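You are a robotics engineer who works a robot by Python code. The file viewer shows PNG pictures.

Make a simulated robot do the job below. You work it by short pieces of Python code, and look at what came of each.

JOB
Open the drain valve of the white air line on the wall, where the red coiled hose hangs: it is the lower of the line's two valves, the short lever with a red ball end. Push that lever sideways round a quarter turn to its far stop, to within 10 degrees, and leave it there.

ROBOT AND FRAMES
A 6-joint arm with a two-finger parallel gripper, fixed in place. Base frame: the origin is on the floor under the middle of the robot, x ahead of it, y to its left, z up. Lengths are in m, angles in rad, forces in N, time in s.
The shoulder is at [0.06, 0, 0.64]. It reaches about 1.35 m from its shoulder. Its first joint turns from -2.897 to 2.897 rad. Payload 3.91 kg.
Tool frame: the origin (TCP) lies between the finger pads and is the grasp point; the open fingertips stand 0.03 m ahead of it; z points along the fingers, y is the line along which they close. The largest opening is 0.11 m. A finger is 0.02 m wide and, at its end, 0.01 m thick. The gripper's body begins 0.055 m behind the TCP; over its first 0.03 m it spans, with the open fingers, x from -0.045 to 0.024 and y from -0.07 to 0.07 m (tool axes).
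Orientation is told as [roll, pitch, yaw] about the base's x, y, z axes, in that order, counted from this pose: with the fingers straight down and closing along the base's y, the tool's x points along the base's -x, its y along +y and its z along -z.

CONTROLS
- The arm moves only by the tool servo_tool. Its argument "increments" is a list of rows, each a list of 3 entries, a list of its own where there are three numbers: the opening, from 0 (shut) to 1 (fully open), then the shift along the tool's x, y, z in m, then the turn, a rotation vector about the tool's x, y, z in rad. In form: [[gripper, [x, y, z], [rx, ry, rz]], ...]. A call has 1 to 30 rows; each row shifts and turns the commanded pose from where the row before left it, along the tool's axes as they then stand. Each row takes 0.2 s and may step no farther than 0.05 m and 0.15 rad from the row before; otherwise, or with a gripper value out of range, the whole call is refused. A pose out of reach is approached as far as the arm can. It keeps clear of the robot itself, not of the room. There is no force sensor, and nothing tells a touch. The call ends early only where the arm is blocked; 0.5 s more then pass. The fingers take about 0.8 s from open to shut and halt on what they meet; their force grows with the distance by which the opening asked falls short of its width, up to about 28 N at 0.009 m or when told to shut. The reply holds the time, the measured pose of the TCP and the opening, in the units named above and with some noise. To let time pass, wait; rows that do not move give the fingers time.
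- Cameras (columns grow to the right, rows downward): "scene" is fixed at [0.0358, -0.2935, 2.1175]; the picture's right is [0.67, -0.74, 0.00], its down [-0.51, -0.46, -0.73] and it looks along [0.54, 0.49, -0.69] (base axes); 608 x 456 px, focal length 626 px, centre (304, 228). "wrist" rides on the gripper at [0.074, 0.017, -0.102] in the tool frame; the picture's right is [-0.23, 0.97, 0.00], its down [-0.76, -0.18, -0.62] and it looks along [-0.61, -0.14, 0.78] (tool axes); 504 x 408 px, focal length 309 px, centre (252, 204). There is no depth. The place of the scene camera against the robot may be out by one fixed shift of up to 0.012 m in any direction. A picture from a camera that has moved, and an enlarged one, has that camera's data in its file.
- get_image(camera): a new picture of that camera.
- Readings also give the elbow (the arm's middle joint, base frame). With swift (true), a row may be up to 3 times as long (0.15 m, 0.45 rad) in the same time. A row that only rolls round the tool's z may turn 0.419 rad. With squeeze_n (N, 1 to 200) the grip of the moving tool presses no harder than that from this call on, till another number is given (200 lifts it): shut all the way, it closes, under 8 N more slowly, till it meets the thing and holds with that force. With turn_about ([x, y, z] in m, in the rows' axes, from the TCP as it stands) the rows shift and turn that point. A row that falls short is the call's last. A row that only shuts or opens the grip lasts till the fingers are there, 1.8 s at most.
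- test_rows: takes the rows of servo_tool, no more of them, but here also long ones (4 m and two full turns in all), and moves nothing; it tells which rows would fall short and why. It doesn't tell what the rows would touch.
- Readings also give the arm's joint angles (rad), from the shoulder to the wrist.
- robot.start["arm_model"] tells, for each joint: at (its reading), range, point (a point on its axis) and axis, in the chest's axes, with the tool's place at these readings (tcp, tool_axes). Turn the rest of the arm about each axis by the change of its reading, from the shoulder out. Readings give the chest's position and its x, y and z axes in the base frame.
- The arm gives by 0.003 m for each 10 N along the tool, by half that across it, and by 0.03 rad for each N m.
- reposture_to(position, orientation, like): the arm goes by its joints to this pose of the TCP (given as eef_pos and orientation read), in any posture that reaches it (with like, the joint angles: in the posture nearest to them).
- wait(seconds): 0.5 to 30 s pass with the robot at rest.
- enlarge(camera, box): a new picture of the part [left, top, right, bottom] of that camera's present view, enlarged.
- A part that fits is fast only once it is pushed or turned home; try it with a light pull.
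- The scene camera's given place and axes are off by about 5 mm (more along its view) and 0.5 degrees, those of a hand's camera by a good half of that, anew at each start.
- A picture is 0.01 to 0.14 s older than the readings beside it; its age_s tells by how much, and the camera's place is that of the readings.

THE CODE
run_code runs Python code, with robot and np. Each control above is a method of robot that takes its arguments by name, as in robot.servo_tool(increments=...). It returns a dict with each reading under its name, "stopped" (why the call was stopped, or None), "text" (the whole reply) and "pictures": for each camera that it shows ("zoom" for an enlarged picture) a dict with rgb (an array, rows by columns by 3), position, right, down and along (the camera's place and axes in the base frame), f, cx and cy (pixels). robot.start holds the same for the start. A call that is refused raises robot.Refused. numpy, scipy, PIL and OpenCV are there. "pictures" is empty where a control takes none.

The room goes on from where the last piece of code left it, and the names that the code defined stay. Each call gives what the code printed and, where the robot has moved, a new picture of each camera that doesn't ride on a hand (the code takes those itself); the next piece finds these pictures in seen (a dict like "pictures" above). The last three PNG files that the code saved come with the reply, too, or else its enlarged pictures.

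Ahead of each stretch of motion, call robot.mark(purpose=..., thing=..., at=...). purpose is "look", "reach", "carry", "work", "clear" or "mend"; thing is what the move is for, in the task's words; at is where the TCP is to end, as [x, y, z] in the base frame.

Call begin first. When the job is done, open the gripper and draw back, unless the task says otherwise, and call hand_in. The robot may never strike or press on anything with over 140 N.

Request:
begin()

```text
The code runs in /workdir/runs/start0.
t: 0.0
eef_pos: [0.5889, 0.2038, 1.1182]
orientation: [-0.001, 0.002, 0.0]
gripper_width: 0.1102
joint angles: [-0.37, -0.04, 0.0, 1.529, 0.0, 1.651, 0.37]
elbow: [0.0825, 0.0089, 1.2358]
chest position: [0.0616, -0.001, 0.639]
chest axes: [[1.0, 0.0, -0.0027], [0.0, 1.0, -0.0007], [0.0027, 0.0007, 1.0]]
at 0 s; pictures: scene
```

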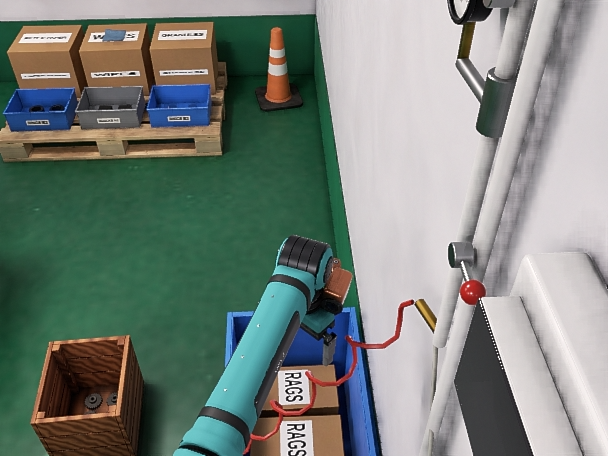

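```python
import json
from PIL import Image
print({k:v for k,v in robot.start.items() if k not in ('pictures',)})
for k,p in robot.start['pictures'].items():
    print(k,{a:b for a,b in p.items() if a!='rgb'})
w=robot.get_image(camera='wrist')
W0=w['pictures']['wrist']
print({a:b for a,b in W0.items() if a!='rgb'})
Image.fromarray(W0['rgb']).resize((1008,816),Image.LANCZOS).save('w0.png')
z=robot.enlarge(camera='scene',box=[400,210,540,350])
print(z['text'])
Z0=z['pictures']['zoom']
print({a:b for a,b in Z0.items() if a!='rgb'},Z0['rgb'].shape)
Image.fromarray(Z0['rgb']).save('z0.png')
s=robot.get_image(camera='scene')
S0=s['pictures']['scene']
Image.fromarray(S0['rgb']).resize((1216,912),Image.LANCZOS).save('s0.png')
```

```text
{'stopped': None, 'text': 't: 0.0\neef_pos: [0.5889, 0.2038, 1.1182]\norientation: [-0.001, 0.002, 0.0]\ngripper_width: 0.1102\njoint angles: [-0.37, -0.04, 0.0, 1.529, 0.0, 1.651, 0.37]\nelbow: [0.0825, 0.0089, 1.2358]\nchest position: [0.0616, -0.001, 0.639]\nchest axes: [[1.0, 0.0, -0.0027], [0.0, 1.0, -0.0007], [0.0027, 0.0007, 1.0]]', 't': 0.0, 'eef_pos': [0.5889, 0.2038, 1.1182], 'orientation': [-0.001, 0.002, 0.0], 'gripper_width': 0.1102, 'joint angles': [-0.37, -0.04, 0.0, 1.529, 0.0, 1.651, 0.37], 'elbow': [0.0825, 0.0089, 1.2358], 'chest position': [0.0616, -0.001, 0.639], 'chest axes': [[1.0, 0.0, -0.0027], [0.0, 1.0, -0.0007], [0.0027, 0.0007, 1.0]], 'arm_model': {'at': [-0.37036, -0.04067, 0.0, 1.52926, -0.0007, 1.65143, 0.37036], 'range': [[-2.86234, 2.86234], [-1.46608, 2.05949], [0.0, 0.0], [0.03491, 2.56563], [-2.86234, 2.86234], [-2.00713, 2.00713], [-3.00197, 3.00197]], 'point': [[-0.0013, -0.0003, -0.1493], [-0.0017, -0.0004, 0.0007], [-0.0089, -0.0032, 0.1784], [0.0173, 0.0072, 0.5949], [0.1762, 0.0689, 0.6559], [0.5219, 0.2031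, 0.6874], [0.5222, 0.2031, 0.6174]], 'axis': [[0.0027, 0.0007, -1.0], [-0.3619, 0.9322, -0.0003], [0.0, 0.0, 0.0], [-0.3619, 0.9322, -0.0003], [0.9288, 0.3606, 0.0848], [-0.3619, 0.9322, -0.001], [0.0043, 0.0006, -1.0]], 'slides': [False, False, False, False, False, False, False], 'tcp': [0.5228, 0.2032, 0.4824], 'tool_axes': [[-1.0, 0.0, -0.0043], [0.0, 1.0, 0.0006], [0.0043, 0.0006, -1.0]]}}
scene {'position': array([ 0.0358, -0.2935,  2.1175]), 'right': array([ 0.6675, -0.7446,  0.    ]), 'down': array([-0.5108, -0.4579, -0.7276]), 'along': array([ 0.5418,  0.4856, -0.686 ]), 'f': 626.4, 'cx': 304.0, 'cy': 228.0, 'age_s': 0.105}
wrist {'position': array([0.5148, 0.2212, 1.2207]), 'right': array([ 2.280e-01,  9.736e-01, -3.000e-04]), 'down': array([ 0.7624, -0.1783,  0.622 ]), 'along': array([ 0.6056, -0.1421, -0.783 ]), 'f': 309.1, 'cx': 252.0, 'cy': 204.0, 'age_s': 0.092}
{'position': array([0.5148, 0.2212, 1.2207]), 'right': array([ 2.280e-01,  9.736e-01, -3.000e-04]), 'down': array([ 0.7624, -0.1783,  0.622 ]), 'along': array([ 0.6056, -0.1421, -0.783 ]), 'f': 309.1, 'cx': 252.0, 'cy': 204.0, 'age_s': 0.092}
3.26 times; it has an f, cx and cy of its own
{'position': array([ 0.0358, -0.2935,  2.1175]), 'right': array([ 0.6675, -0.7446,  0.    ]), 'down': array([-0.5108, -0.4579, -0.7276]), 'along': array([ 0.5418,  0.4856, -0.686 ]), 'f': 2040.4, 'cx': -236.7, 'cy': 58.6, 'age_s': 0.105} (456, 608, 3)
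at 0 s; pictures: w0.png, z0.png, s0.png
```

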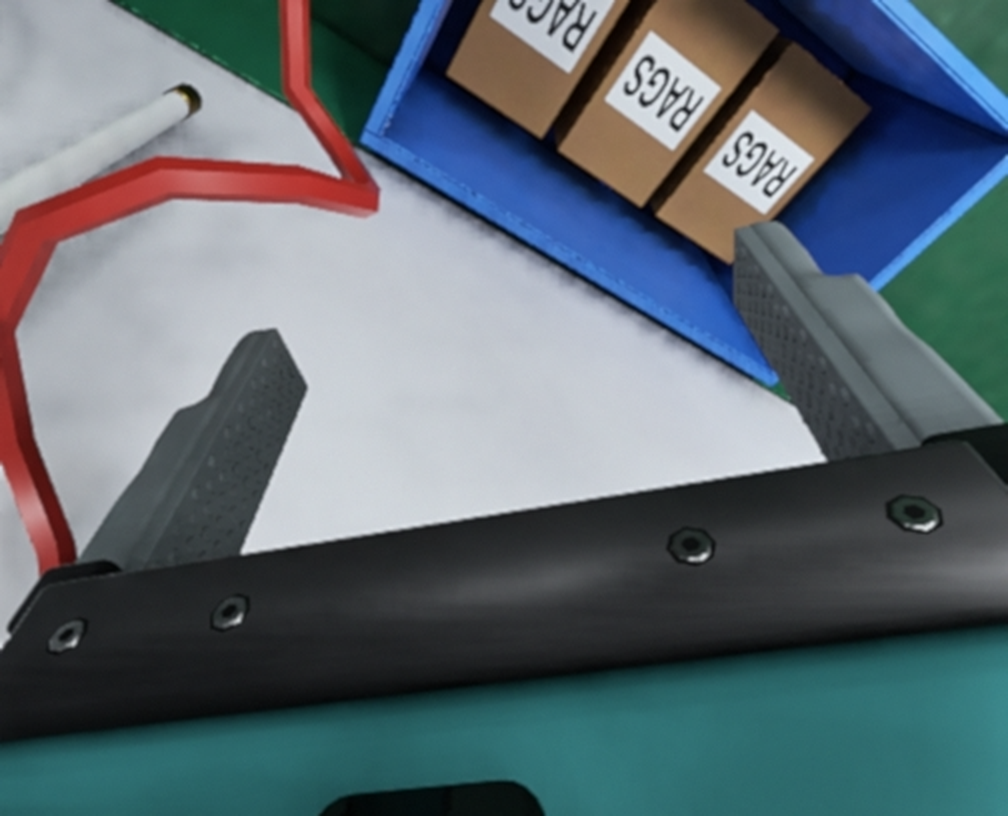

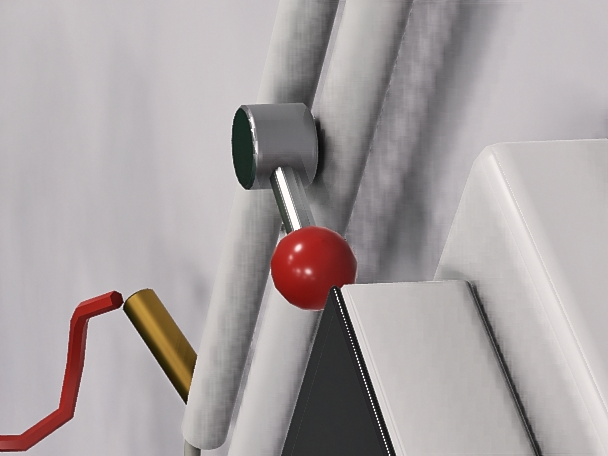

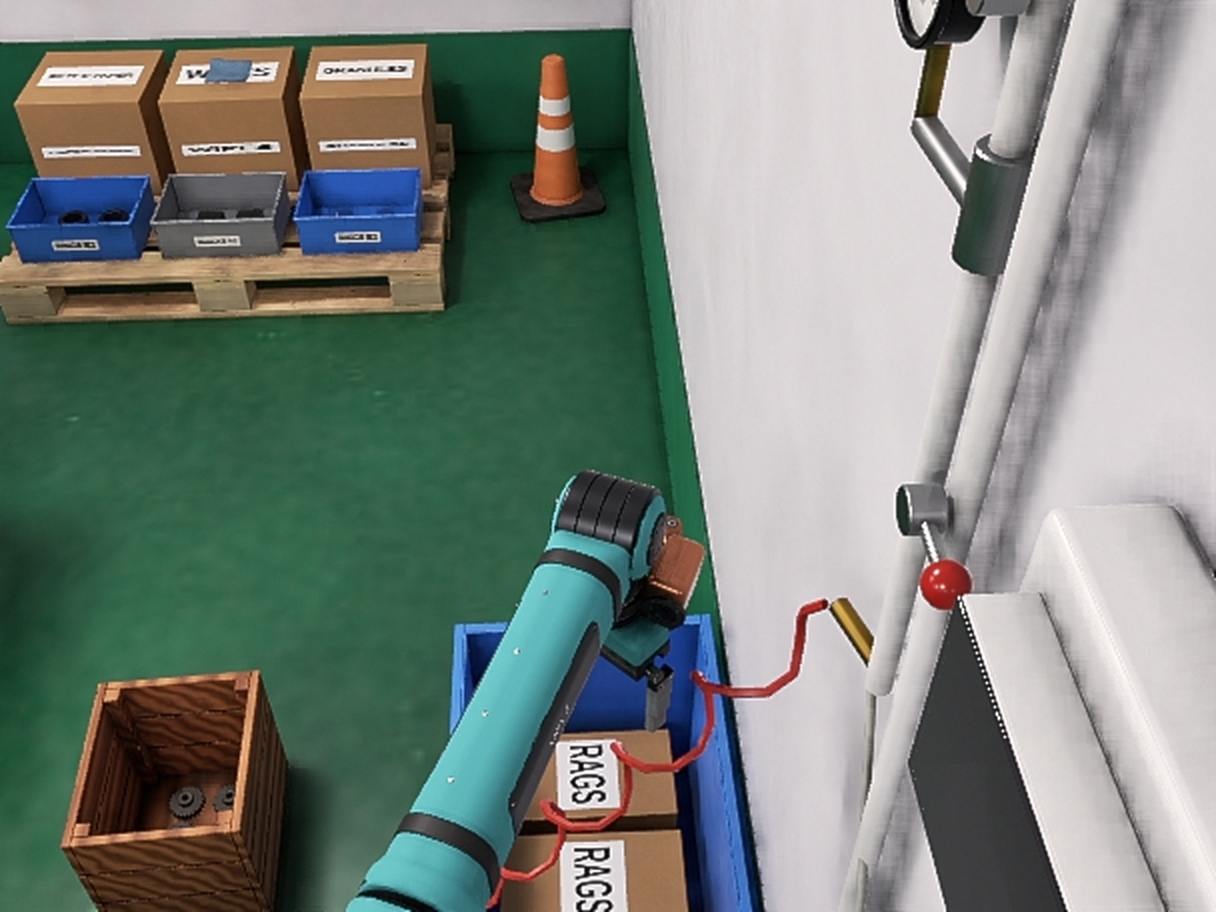

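```python
def zoom(cam,box,name,scale=2):
    z=robot.enlarge(camera=cam,box=box)['pictures']['zoom']
    im=Image.fromarray(z['rgb']); im.resize((im.width*scale,im.height*scale),Image.LANCZOS).save(name)
    print(name,z['f'],z['cx'],z['cy'],z['rgb'].shape)
    return z
Z1=zoom('scene',[415,235,516,311],'z1.png')
Z2=zoom('scene',[410,0,590,140],'z2.png')
Z3=zoom('scene',[330,270,578,456],'z3.png')
def ray(p,u,v):
    d=p['along']+p['right']*(u-p['cx'])/p['f']+p['down']*(v-p['cy'])/p['f']
    return d/np.linalg.norm(d)
def onz(p,u,v,z=0):
    d=ray(p,u,v); return p['position']+d*(z-p['position'][2])/d[2]
def proj(p,X):
    d=np.array(X)-p['position']; z=d@p['along']
    return np.array([p['cx']+p['f']*(d@p['right'])/z,p['cy']+p['f']*(d@p['down'])/z])
for uv in [(315,75),(323,150),(332,230),(0,82)]:
    print(uv,onz(S0,*uv))
```

```text
z1.png 3758.5 -665.0 -42.0 (456, 608, 3)
z2.png 2040.4 -334.4 742.6 (456, 608, 3)
z3.png 1535.8 -63.7 -103.0 (456, 608, 3)
(315, 75) [2.86153836 2.14097456 0.        ]
(323, 150) [2.26089497 1.55596692 0.        ]
(332, 230) [1.78931986 1.0934712  0.        ]
(0, 82) [1.41726647 3.61701586 0.        ]
at 0 s; pictures: z1.png, z2.png, z3.png
```

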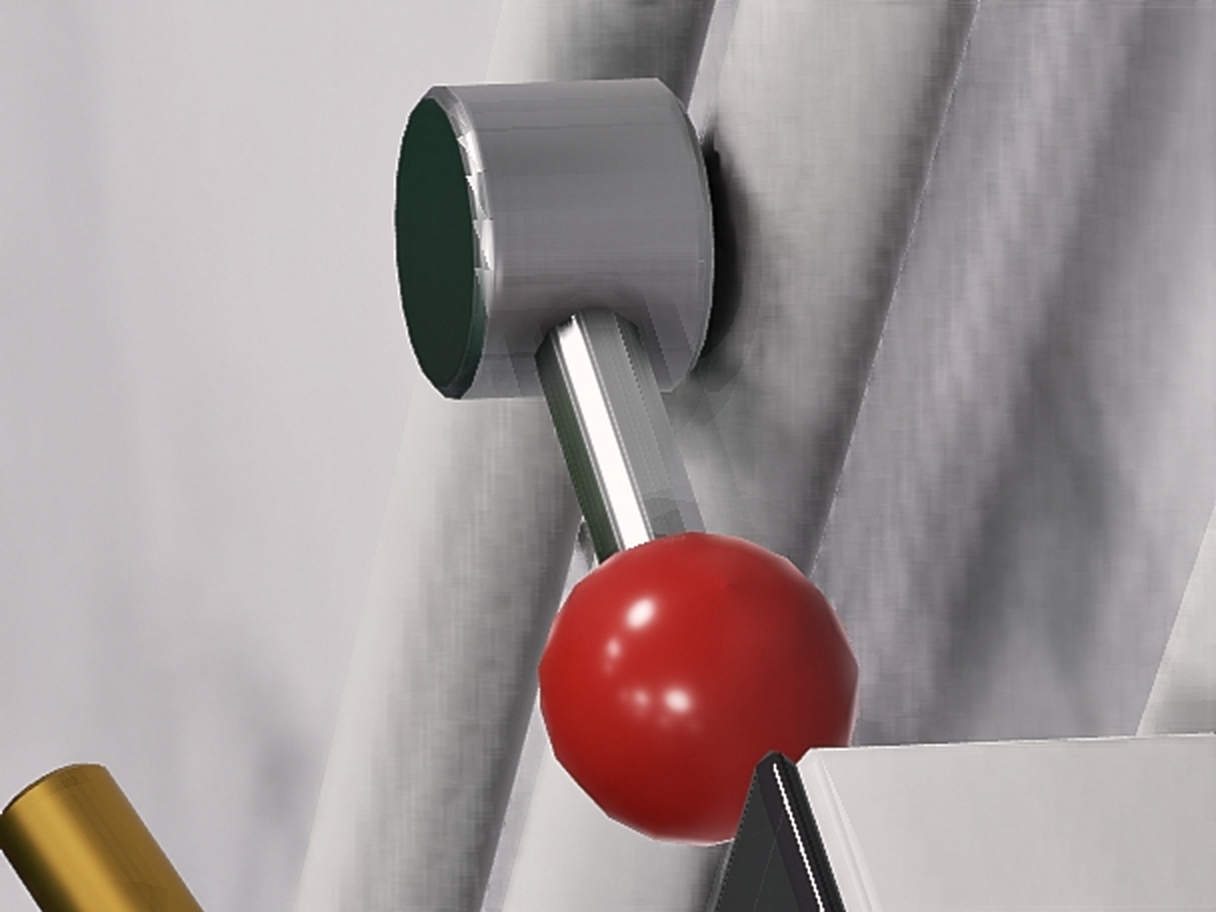

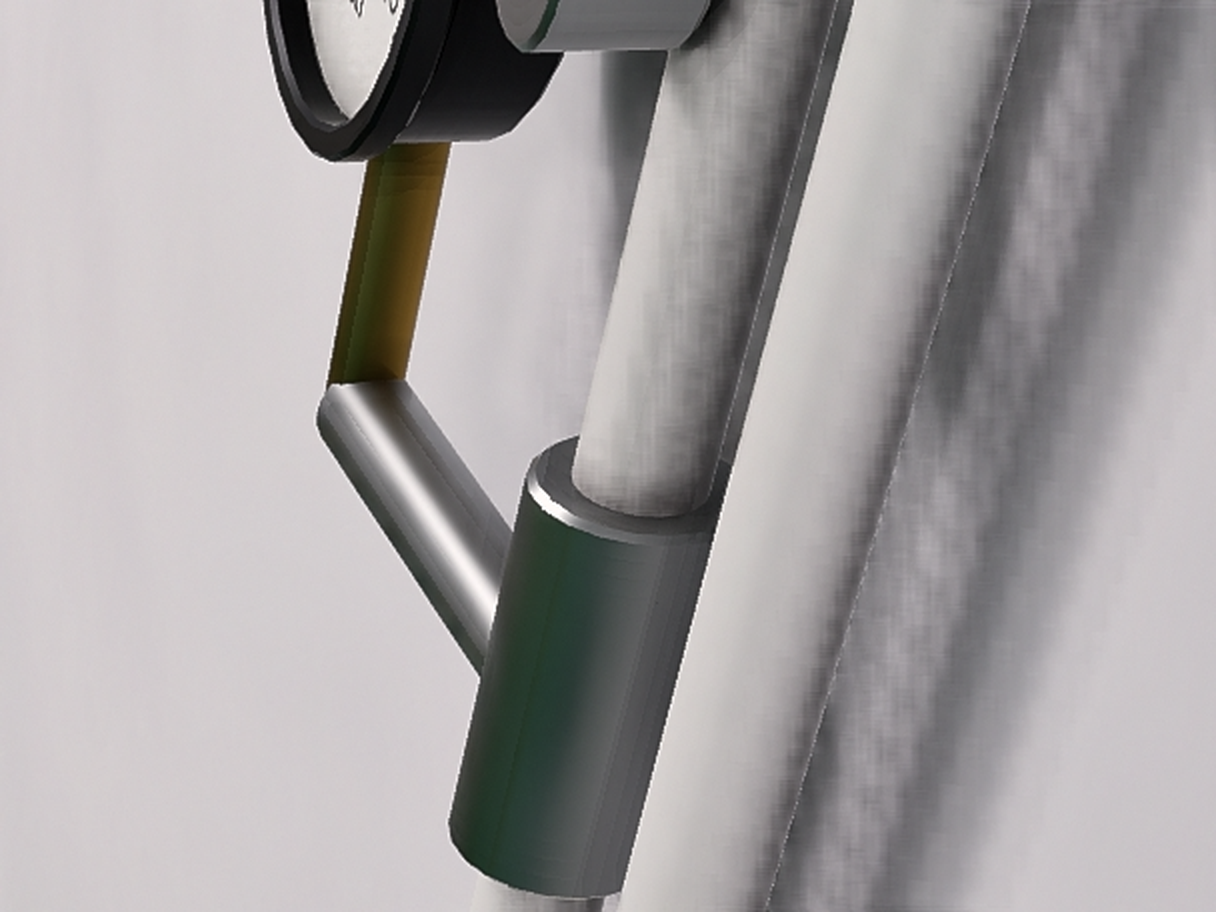

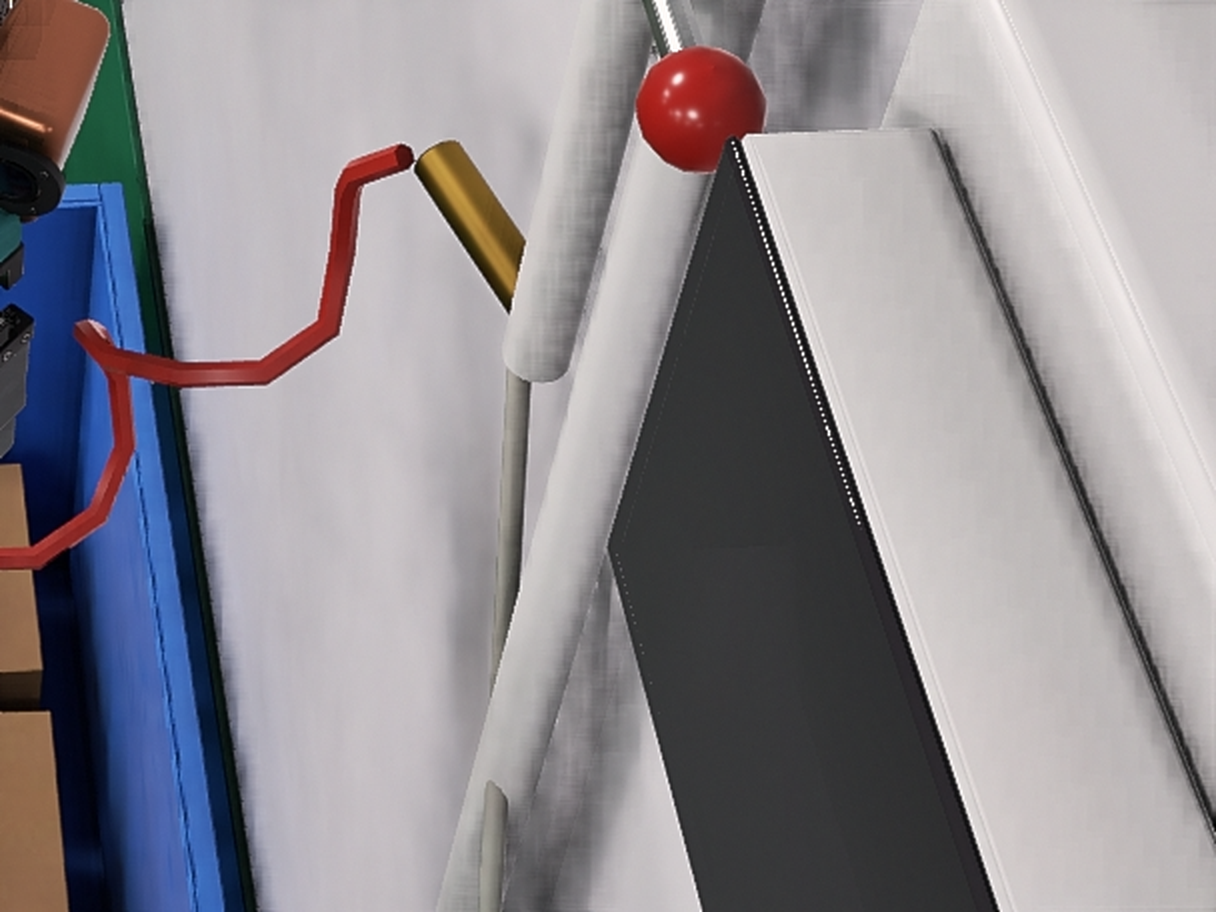

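```python
Zw1=zoom('wrist',[0,0,252,204],'w1.png')
Z4=zoom('scene',[230,270,450,456],'z4.png')
Z5=zoom('scene',[280,0,400,300],'z5.png')
```

```text
w1.png 618.1 504.0 408.0 (408, 504, 3)
z4.png 1535.8 215.7 -103.0 (456, 608, 3)
z5.png 952.2 249.3 346.6 (456, 608, 3)
at 0 s; pictures: w1.png, z4.png, z5.png
```

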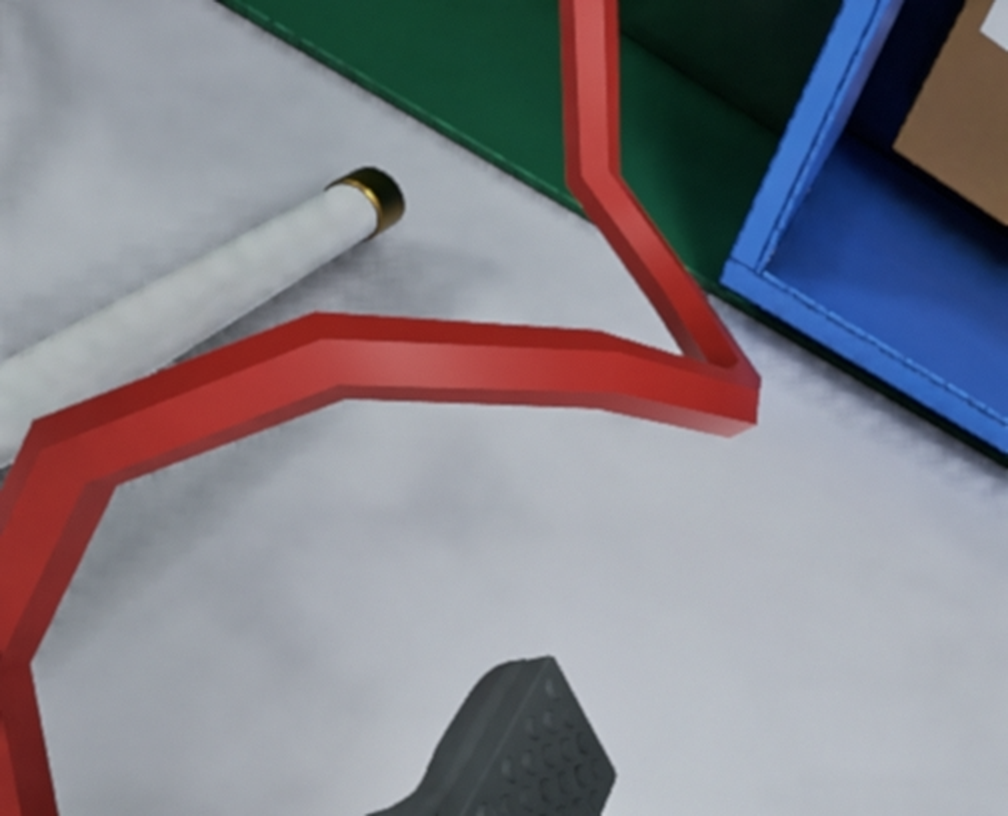

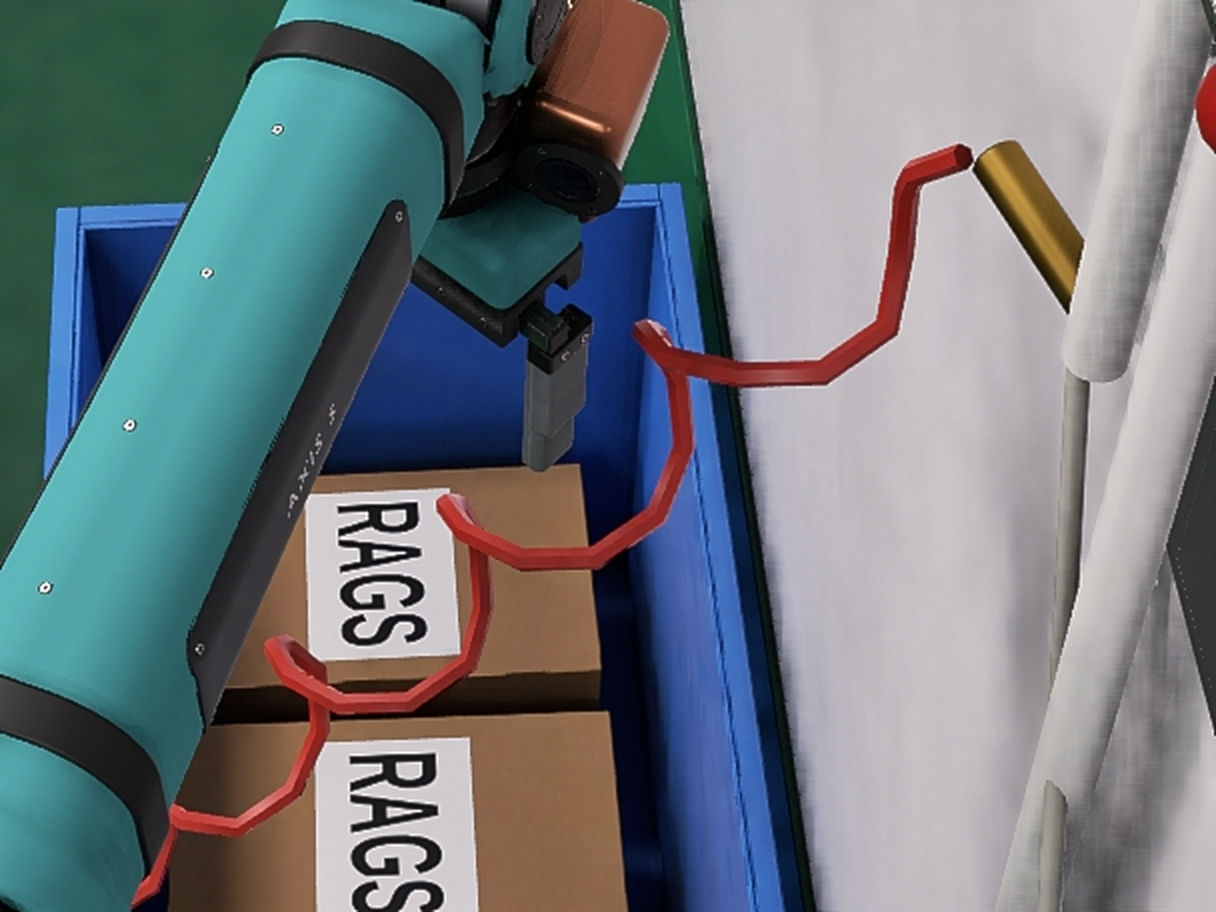

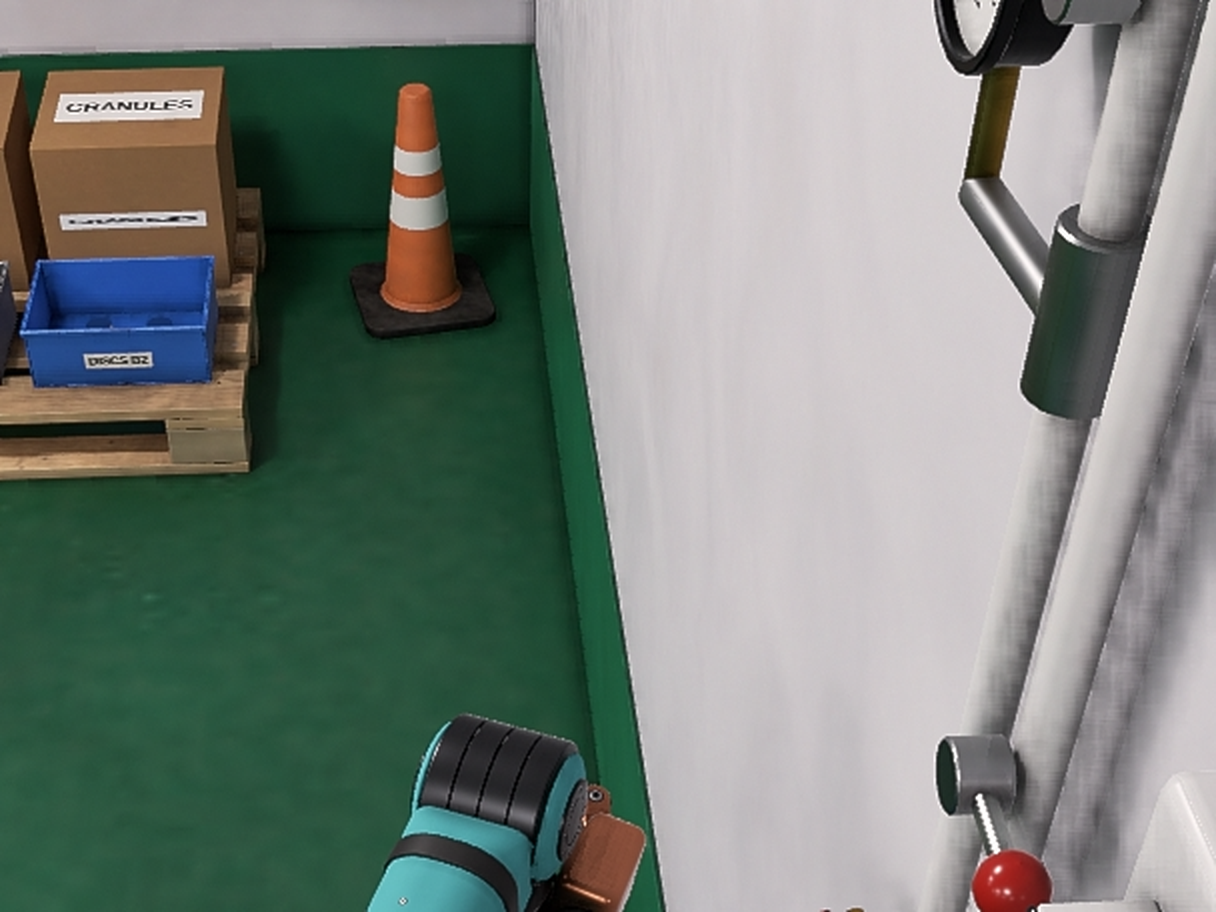

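```python
def r2(p,u,v): return ray(p,u/2,v/2)
def tri(obs):
    A=np.zeros((3,3));b=np.zeros(3)
    for o,d in obs:
        M=np.eye(3)-np.outer(d,d);A+=M;b+=M@o
    X=np.linalg.solve(A,b)
    return X,[np.linalg.norm(np.cross(X-o,d)) for o,d in obs]
ns=np.cross(r2(Z5,535,44),r2(Z4,817,905)); ns/=np.linalg.norm(ns)
nw=np.cross(r2(Zw1,216,0),r2(W0,797,405)); nw/=np.linalg.norm(nw)
dl=np.cross(ns,nw); dl/=np.linalg.norm(dl); print('dir',dl, np.degrees(np.arctan2(dl[1],dl[0])))
P=np.linalg.solve(np.array([ns,nw,dl]),np.array([ns@S0['position'],nw@W0['position'],dl@np.array([0.6,0,0.5])]))
print(P)
for nn in (ns,nw): 
    h=np.cross(nn,[0,0,1]); print(np.degrees(np.arctan2(h[1],h[0])))
print([onz(Z5,u/2,v/2) for u,v in [(530,228),(553,420),(597,770)]])
hs=[(962,157),(908,180),(888,328),(823,372),(738,375),(672,360),(643,333),(650,325),(676,370),(683,445),(660,512),(597,556),(525,558),(475,535),(445,505),(455,500),(478,545),(484,610),(468,665),(410,700),(338,703),(295,680),(273,648),(285,643),(315,675),(320,725),(297,790),(240,824),(178,818),(150,890)]
hw=[(15,660),(75,455),(330,355),(600,368),(745,400),(595,185)]
for w_ in hw:
    res=[]
    for i,s_ in enumerate(hs):
        X,e=tri([(Z4['position'],r2(Z4,*s_)),(Zw1['position'],r2(Zw1,*w_))])
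        res.append((round(e[0],4),i,X.round(3).tolist()))
    print(w_,sorted(res)[:4])
# brass tip of drain tube
d=r2(Zw1,375,200)
for t in np.arange(0.3,0.9,0.1): 
    X=Zw1['position']+t*d; print(X.round(3),proj(S0,X).round())
```

```text
dir [ 0.71256564  0.70046524 -0.0399832 ] 44.509362831789005
[ 0.65749938 -0.06603045  0.36794575]
44.87292335687492
-134.6748355521375
[array([2.85870107, 2.14442861, 0.        ]), array([2.34452685, 1.63613588, 0.        ]), array([1.68071027, 0.97538725, 0.        ])]
(15, 660) [(np.float64(0.0022), 11, [0.562, 0.095, 1.102]), (np.float64(0.0072), 12, [0.548, 0.112, 1.113]), (np.float64(0.0079), 15, [0.538, 0.138, 1.137]), (np.float64(0.0098), 14, [0.536, 0.139, 1.138])]
(75, 455) [(np.float64(0.0004), 15, [0.535, 0.141, 1.127]), (np.float64(0.0018), 13, [0.536, 0.131, 1.114]), (np.float64(0.0025), 14, [0.533, 0.143, 1.127]), (np.float64(0.0026), 12, [0.544, 0.116, 1.1])]
(330, 355) [(np.float64(0.0017), 14, [0.539, 0.152, 1.107]), (np.float64(0.0023), 16, [0.543, 0.139, 1.086]), (np.float64(0.003), 13, [0.543, 0.142, 1.09]), (np.float64(0.0038), 15, [0.541, 0.151, 1.107])]
(600, 368) [(np.float64(0.0018), 14, [0.552, 0.164, 1.079]), (np.float64(0.0025), 16, [0.56, 0.154, 1.052]), (np.float64(0.0032), 13, [0.559, 0.155, 1.058]), (np.float64(0.004), 15, [0.555, 0.163, 1.078])]
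(745, 400) [(np.float64(0.0004), 14, [0.565, 0.173, 1.057]), (np.float64(0.0007), 16, [0.574, 0.164, 1.026]), (np.float64(0.0015), 13, [0.573, 0.166, 1.032]), (np.float64(0.0026), 15, [0.567, 0.173, 1.057])]
(595, 185) [(np.float64(0.0009), 18, [0.544, 0.143, 0.994]), (np.float64(0.0088), 17, [0.549, 0.148, 1.019]), (np.float64(0.0112), 14, [0.543, 0.167, 1.079]), (np.float64(0.0128), 19, [0.532, 0.148, 0.99])]
[0.541 0.087 0.954] [331. 435.]
[0.55  0.042 0.865] [349. 466.]
[ 0.559 -0.003  0.776] [366. 496.]
[ 0.568 -0.048  0.687] [382. 524.]
[ 0.577 -0.093  0.598] [397. 550.]
[ 0.586 -0.138  0.509] [411. 575.]
[ 0.595 -0.183  0.42 ] [424. 598.]
at 0 s; pictures: none, as the robot has not moved
```

```python
from scipy.spatial.transform import Rotation as Rot, Slerp
from scipy.optimize import least_squares
A=np.array([1,1,0])/2**.5; N=np.array([-1,1,0])/2**.5; UP=np.array([0,0,1.])
def wf(p): p=np.array(p); return np.array([p@A,p@N,p[2]])
def bf(w): return w[0]*A+w[1]*N+w[2]*UP
R0=np.diag([-1.,1,-1])
def pose(r): return np.array(r['eef_pos']), Rot.from_euler('xyz',r['orientation']).as_matrix()@R0
# helix fit
def helix(x,k):
    P0=x[:3]; dv=x[3:6]; u=dv/np.linalg.norm(dv); e1=np.cross(u,UP); e1/=np.linalg.norm(e1); e2=np.cross(u,e1)
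    return P0+(k-13)*dv+x[9]*UP*(k-13)**2*1e-4+x[6]*(np.cos(k*x[7]+x[8])*e1+np.sin(k*x[7]+x[8])*e2)
def res(x):
    r=[]
    for k,s_ in enumerate(hs[:29]): r+=list(proj(Z4,helix(x,k))*2-s_)
    for k,w_ in zip([11,12,13,14,15,17],hw): r+=list((proj(Zw1,helix(x,k))*2-w_)*0.3)
    return np.array(r)
best=None
for sg in (1,-1):
  for ph in np.arange(0,6.28,1.0):
    o=least_squares(res,[0.56,0.13,1.08,-0.006,0.006,-0.009,0.03,sg*0.785,ph,0],loss='soft_l1',f_scale=5)
    if best is None or o.cost<best.cost: best=o
print(best.cost,best.x.round(4),np.abs(res(best.x)).mean())
HOSE=np.array([helix(best.x,k) for k in np.arange(0,45,0.5)])
for k in range(0,45,4): print(k,helix(best.x,k).round(3),wf(helix(best.x,k)).round(3))
def onn(p,u,v,nv):
    d=ray(p,u,v); return p['position']+d*(nv-p['position']@N)/(d@N)
for nv in (-0.42,-0.435,-0.45):
    print(nv,wf(onn(Z1,575/2,238/2,nv)).round(3),wf(onn(Z1,698/2,688/2,nv)).round(3))
```

```text
1302.2663733036165 [ 0.5654  0.1323  1.0788 -0.0053  0.0074 -0.0155  0.0284  0.7883  0.2675
  0.9042] 5.881626887860729
0 [0.66  0.046 1.292] [ 0.5   -0.434  1.292]
4 [0.587 0.055 1.23 ] [ 0.454 -0.376  1.23 ]
8 [0.618 0.105 1.154] [ 0.511 -0.363  1.154]
12 [0.544 0.115 1.099] [ 0.466 -0.304  1.099]
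16 [0.576 0.164 1.029] [ 0.523 -0.291  1.029]
20 [0.502 0.175 0.979] [ 0.479 -0.231  0.979]
24 [0.534 0.223 0.914] [ 0.535 -0.22   0.914]
28 [0.459 0.235 0.872] [ 0.491 -0.158  0.872]
32 [0.491 0.282 0.812] [ 0.547 -0.148  0.812]
36 [0.417 0.295 0.775] [ 0.504 -0.086  0.775]
40 [0.449 0.341 0.721] [ 0.559 -0.077  0.721]
44 [0.374 0.355 0.691] [ 0.516 -0.013  0.691]
-0.42 [ 0.257 -0.42   1.657] [ 0.211 -0.42   1.651]
-0.435 [ 0.292 -0.435  1.62 ] [ 0.243 -0.435  1.614]
-0.45 [ 0.327 -0.45   1.583] [ 0.274 -0.45   1.576]
at 0 s; pictures: none, as the robot has not moved
```

```python
p_cmd,R_cmd=pose(robot.start); R_cmd=R0.copy()
def face(theta=0.0,pitch=0.0):
    # tool z into the wall; theta = clockwise turn as seen from the room; tool x down at theta=0
    z=-N; x=-UP; y=np.cross(z,x); R=np.column_stack([x,y,z])
    return R@Rot.from_rotvec([0,0,theta]).as_matrix()@Rot.from_rotvec([0,pitch,0]).as_matrix()
def mkrows(poses,grips,p=None,R=None):
    p=p_cmd if p is None else p; R=R_cmd if R is None else R
    rows=[]
    for (q,Q),g in zip(poses,grips):
        rows.append([float(g),(R.T@(q-p)).tolist(),Rot.from_matrix(R.T@Q).as_rotvec().tolist()]); p,R=q,Q
    return rows
def lim(rows): return max(np.linalg.norm(r[1]) for r in rows),max(np.linalg.norm(r[2]) for r in rows)
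def ease(n,ramp=0.2):
    t=(np.arange(n)+0.5)/n; v=np.minimum(1,np.minimum(t,1-t)/ramp+0.15); return np.cumsum(v)/v.sum()
def bez(P,s):
    P=[np.array(x,float) for x in P]
    while len(P)>1: P=[(1-s)*a+s*b for a,b in zip(P[:-1],P[1:])]
    return P[0]
HAND=np.array([[x,y,z] for x in(-.01,.01) for y in(-.065,-.055,.055,.065) for z in(.03,0,-.03)]+[[x,y,z] for x in(-.045,.024) for y in(-.07,0,.07) for z in(-.055,-.085)]+[[.095,.02,-.1],[.095,.02,-.14]]+[[.1*np.cos(t),.1*np.sin(t),-.16] for t in np.arange(0,6.28,.5)])
p1=bf([0.29,-0.29,1.55]); R1=face()
sl=Slerp([0,1],Rot.from_matrix([R_cmd,R1]))
S=ease(18)
ctrl=[p_cmd,p_cmd+bf([0.0,0.05,0.16]),bf([0.34,-0.25,1.46]),p1]
poses=[(bez(ctrl,s),sl(min(1,s)**1.15).as_matrix()) for s in S]
rows=mkrows(poses,[1]*len(poses)); print(lim(rows))
for q,Q in [(p_cmd,R_cmd)]+poses:
    H=q+HAND@Q.T
    print(wf(q).round(3),wf(q-0.205*Q[:,2]).round(3),'hose',np.linalg.norm(H[:,None]-HOSE[None],axis=2).min().round(3),'min n',(H@N).min().round(3))
print(robot.test_rows(increments=rows)['text'])
```

```text
(np.float64(0.038369896565638245), np.float64(0.12533929621719184))
[ 0.561 -0.272  1.118] [ 0.561 -0.272  1.323] hose 0.03 min n -0.372
[ 0.56  -0.27   1.127] [ 0.559 -0.266  1.332] hose 0.031 min n -0.367
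[ 0.559 -0.265  1.145] [ 0.554 -0.254  1.35 ] hose 0.035 min n -0.356
[ 0.553 -0.259  1.172] [ 0.544 -0.234  1.375] hose 0.044 min n -0.338
[ 0.542 -0.253  1.204] [ 0.527 -0.211  1.404] hose 0.043 min n -0.32
[ 0.528 -0.249  1.236] [ 0.507 -0.19   1.431] hose 0.045 min n -0.309
[ 0.51  -0.246  1.268] [ 0.485 -0.169  1.456] hose 0.062 min n -0.302
[ 0.49  -0.245  1.299] [ 0.461 -0.149  1.478] hose 0.089 min n -0.3
[ 0.468 -0.246  1.33 ] [ 0.436 -0.132  1.498] hose 0.121 min n -0.3
[ 0.444 -0.247  1.36 ] [ 0.411 -0.116  1.514] hose 0.155 min n -0.3
[ 0.42 -0.25  1.39] [ 0.386 -0.103  1.528] hose 0.171 min n -0.301
[ 0.396 -0.254  1.418] [ 0.363 -0.092  1.539] hose 0.191 min n -0.303
[ 0.372 -0.259  1.445] [ 0.342 -0.084  1.548] hose 0.213 min n -0.305
[ 0.35  -0.264  1.471] [ 0.324 -0.078  1.553] hose 0.234 min n -0.308
[ 0.33  -0.27   1.495] [ 0.309 -0.076  1.556] hose 0.253 min n -0.311
[ 0.312 -0.277  1.517] [ 0.298 -0.076  1.556] hose 0.274 min n -0.314
[ 0.3   -0.283  1.534] [ 0.292 -0.08   1.554] hose 0.292 min n -0.317
[ 0.293 -0.288  1.545] [ 0.29  -0.083  1.551] hose 0.303 min n -0.319
[ 0.29 -0.29  1.55] [ 0.29  -0.085  1.55 ] hose 0.309 min n -0.32
every row is in reach
at 0 s; pictures: scene
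```

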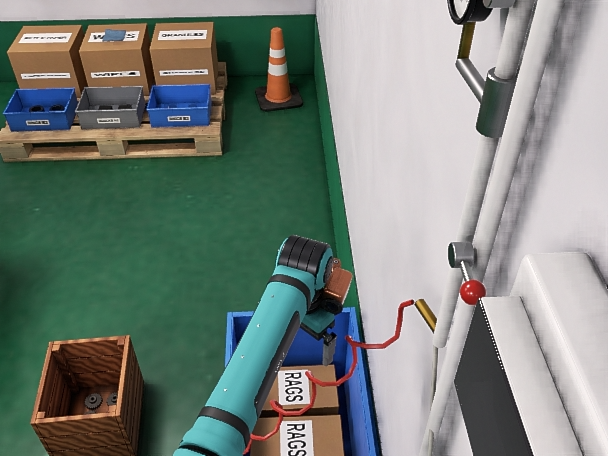

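```python
M=robot.start['arm_model']; q0=np.array(M['at']); PT=np.array(M['point']); AX=np.array(M['axis'])
CP=np.array(robot.start['chest position']); CA=np.array(robot.start['chest axes']).T
def fk(q):
    R=np.eye(3); t=np.zeros(3); pts=[]
    for i in range(7):
        pts.append(CP+CA@(R@PT[i]+t))
        if i==2: continue
        Ri=Rot.from_rotvec(AX[i]/np.linalg.norm(AX[i])*(q[i]-q0[i])).as_matrix()
        t=R@(PT[i]-Ri@PT[i])+t; R=R@Ri
    return CP+CA@(R@np.array(M['tcp'])+t), CA@R@np.array(M['tool_axes']).T, pts
def ik(p,R,q):
    idx=[0,1,3,4,5,6]
    def f(x):
        qq=np.zeros(7); qq[idx]=x; a,b,_=fk(qq)
        return np.r_[a-p,0.3*Rot.from_matrix(R.T@b).as_rotvec()]
    o=least_squares(f,q[idx]); qq=np.zeros(7); qq[idx]=o.x; return qq
print(fk(q0)[:2])
q=q0.copy()
for P_,Q in poses:
    q=ik(P_,Q,q); print(q.round(2),fk(q)[2][3].round(2))
for sg in(1,-1):
    qq=q.copy()
    for th in np.linspace(0,np.pi/2,5):
        qq=ik(bf([0.32-0.06*np.cos(th),-0.44,1.59-sg*0.06*np.sin(th)]),face(sg*th),qq); print(sg,round(th,2),qq.round(2))
```

```text
(array([0.58570248, 0.20253768, 1.1198462 ]), array([[-1.00001161e+00,  1.62000000e-06,  1.60000000e-03],
       [-3.01000000e-06,  1.00000042e+00, -1.00000000e-04],
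       [-1.60000000e-03, -1.00000000e-04, -1.00001203e+00]]))
[-0.38 -0.04  0.    1.51 -0.01  1.65  0.38] [0.08 0.01 1.23]
[-0.4  -0.05  0.    1.49 -0.04  1.66  0.41] [0.08 0.01 1.23]
[-0.42 -0.07  0.    1.46 -0.09  1.66  0.46] [0.07 0.   1.23]
[-0.45 -0.09  0.    1.43 -0.17  1.66  0.51] [ 0.05 -0.    1.23]
[-0.48 -0.12  0.    1.41 -0.25  1.66  0.55] [ 0.04 -0.01  1.23]
[-0.51 -0.15  0.    1.38 -0.34  1.66  0.6 ] [ 0.02 -0.02  1.23]
[-0.54 -0.18  0.    1.37 -0.43  1.66  0.63] [ 0.01 -0.03  1.23]
[-0.56 -0.2   0.    1.35 -0.54  1.66  0.67] [-0.   -0.04  1.23]
[-0.59 -0.23  0.    1.34 -0.64  1.66  0.7 ] [-0.02 -0.05  1.23]
[-0.61 -0.26  0.    1.33 -0.75  1.65  0.72] [-0.03 -0.06  1.22]
[-0.64 -0.28  0.    1.32 -0.86  1.64  0.75] [-0.04 -0.07  1.22]
[-0.65 -0.31  0.    1.32 -0.97  1.62  0.78] [-0.05 -0.08  1.22]
[-0.66 -0.33  0.    1.32 -1.09  1.59  0.8 ] [-0.06 -0.09  1.22]
[-0.67 -0.35  0.    1.33 -1.2   1.56  0.84] [-0.07 -0.1   1.21]
[-0.66 -0.36  0.    1.34 -1.3   1.52  0.88] [-0.07 -0.1   1.21]
[-0.64 -0.37  0.    1.35 -1.39  1.48  0.92] [-0.08 -0.11  1.21]
[-0.63 -0.38  0.    1.36 -1.45  1.45  0.96] [-0.08 -0.1   1.21]
[-0.62 -0.38  0.    1.36 -1.48  1.43  0.98] [-0.08 -0.1   1.21]
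1 0.0 [-0.07 -0.28  0.    1.2  -1.08  1.02  0.78]
1 0.39 [-0.08 -0.3   0.    1.27 -1.12  1.    1.23]
1 0.79 [-0.1  -0.31  0.    1.32 -1.17  1.01  1.68]
1 1.18 [-0.14 -0.3   0.    1.34 -1.21  1.03  2.12]
1 1.57 [-0.18 -0.28  0.    1.34 -1.25  1.05  2.55]
-1 0.0 [-0.07 -0.28  0.    1.2  -1.08  1.02  0.78]
-1 0.39 [-0.08 -0.24  0.    1.11 -1.07  1.05  0.34]
-1 0.79 [-0.1  -0.2   0.    1.03 -1.07  1.09 -0.08]
-1 1.18 [-0.14 -0.15  0.    0.95 -1.09  1.12 -0.48]
-1 1.57 [-0.18 -0.11  0.    0.91 -1.12  1.15 -0.87]
at 0 s; pictures: none, as the robot has not moved
```

```python
def go(poses,grips,**kw):
    global p_cmd,R_cmd,last
    rows=mkrows(poses,grips)
    r=robot.servo_tool(increments=rows,**kw)
    p_cmd,R_cmd=poses[-1]; last=r
    p,R=pose(r)
    print(r['text']); print('stopped',r['stopped'],'wf',wf(p).round(4),'err',wf(p-p_cmd).round(4),Rot.from_matrix(R_cmd.T@R).as_rotvec().round(4))
    return r
robot.mark(purpose='reach',thing='drain valve lever with the red ball end',at=p1.tolist())
r=go(poses,[1]*len(poses))
W1=robot.get_image(camera='wrist')['pictures']['wrist']
Image.fromarray(W1['rgb']).resize((1008,816),Image.LANCZOS).save('w1.png')
print({a:b for a,b in W1.items() if a!='rgb'})
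```

```text
t: 4.8
eef_pos: [0.4094, -0.001, 1.5505]
orientation: [-0.761, -1.569, -0.023]
gripper_width: 0.1102
joint angles: [-0.62, -0.382, 0.0, 1.36, -1.477, 1.435, 0.969]
elbow: [-0.0848, -0.1018, 1.2077]
joints allow a turn about the tool's z of: [1.92, -3.84]
chest position: [0.0604, -0.0001, 0.639]
chest axes: [[1.0, 0.0, -0.0008], [0.0, 1.0, 0.0002], [0.0008, -0.0002, 1.0]]
stopped None wf [ 0.2888 -0.2902  1.5505] err [-0.0012 -0.0002  0.0005] [-0.0014  0.0013 -0.0012]
{'position': array([0.3478, 0.0835, 1.4779]), 'right': array([0.6889, 0.6886, 0.2266]), 'down': array([-0.5644,  0.3133,  0.7638]), 'along': array([ 0.4549, -0.654 ,  0.6045]), 'f': 309.1, 'cx': 252.0, 'cy': 204.0, 'age_s': 0.107}
at 5 s; pictures: scene, w1.png
```

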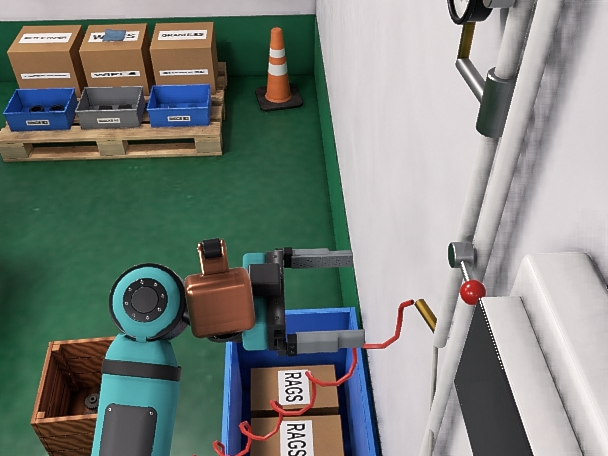

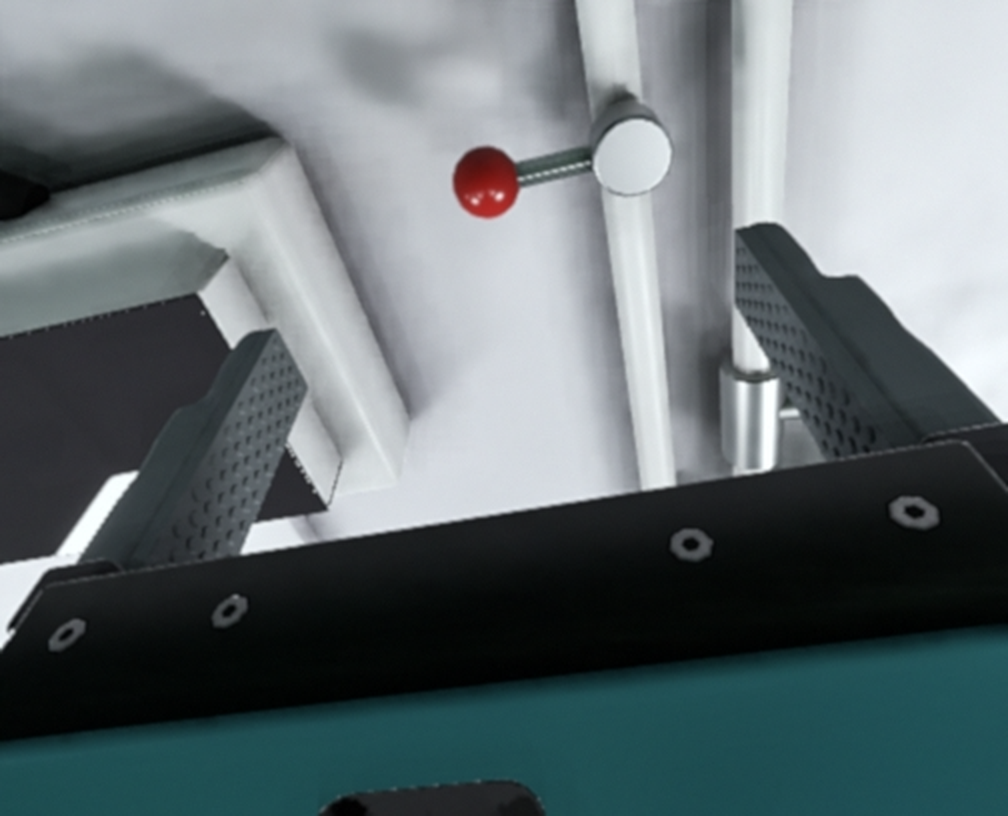

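```python
Zw2=zoom('wrist',[215,25,350,134],'w2.png')
Z6=zoom('scene',[415,235,516,311],'z6.png')
Z7=zoom('scene',[230,220,390,370],'z7.png')
```

```text
w2.png 1153.9 138.1 668.8 (408, 504, 3)
z6.png 3758.5 -665.0 -42.0 (456, 608, 3)
z7.png 1904.3 285.8 24.3 (456, 608, 3)
at 5 s; pictures: w2.png, z6.png, z7.png
```

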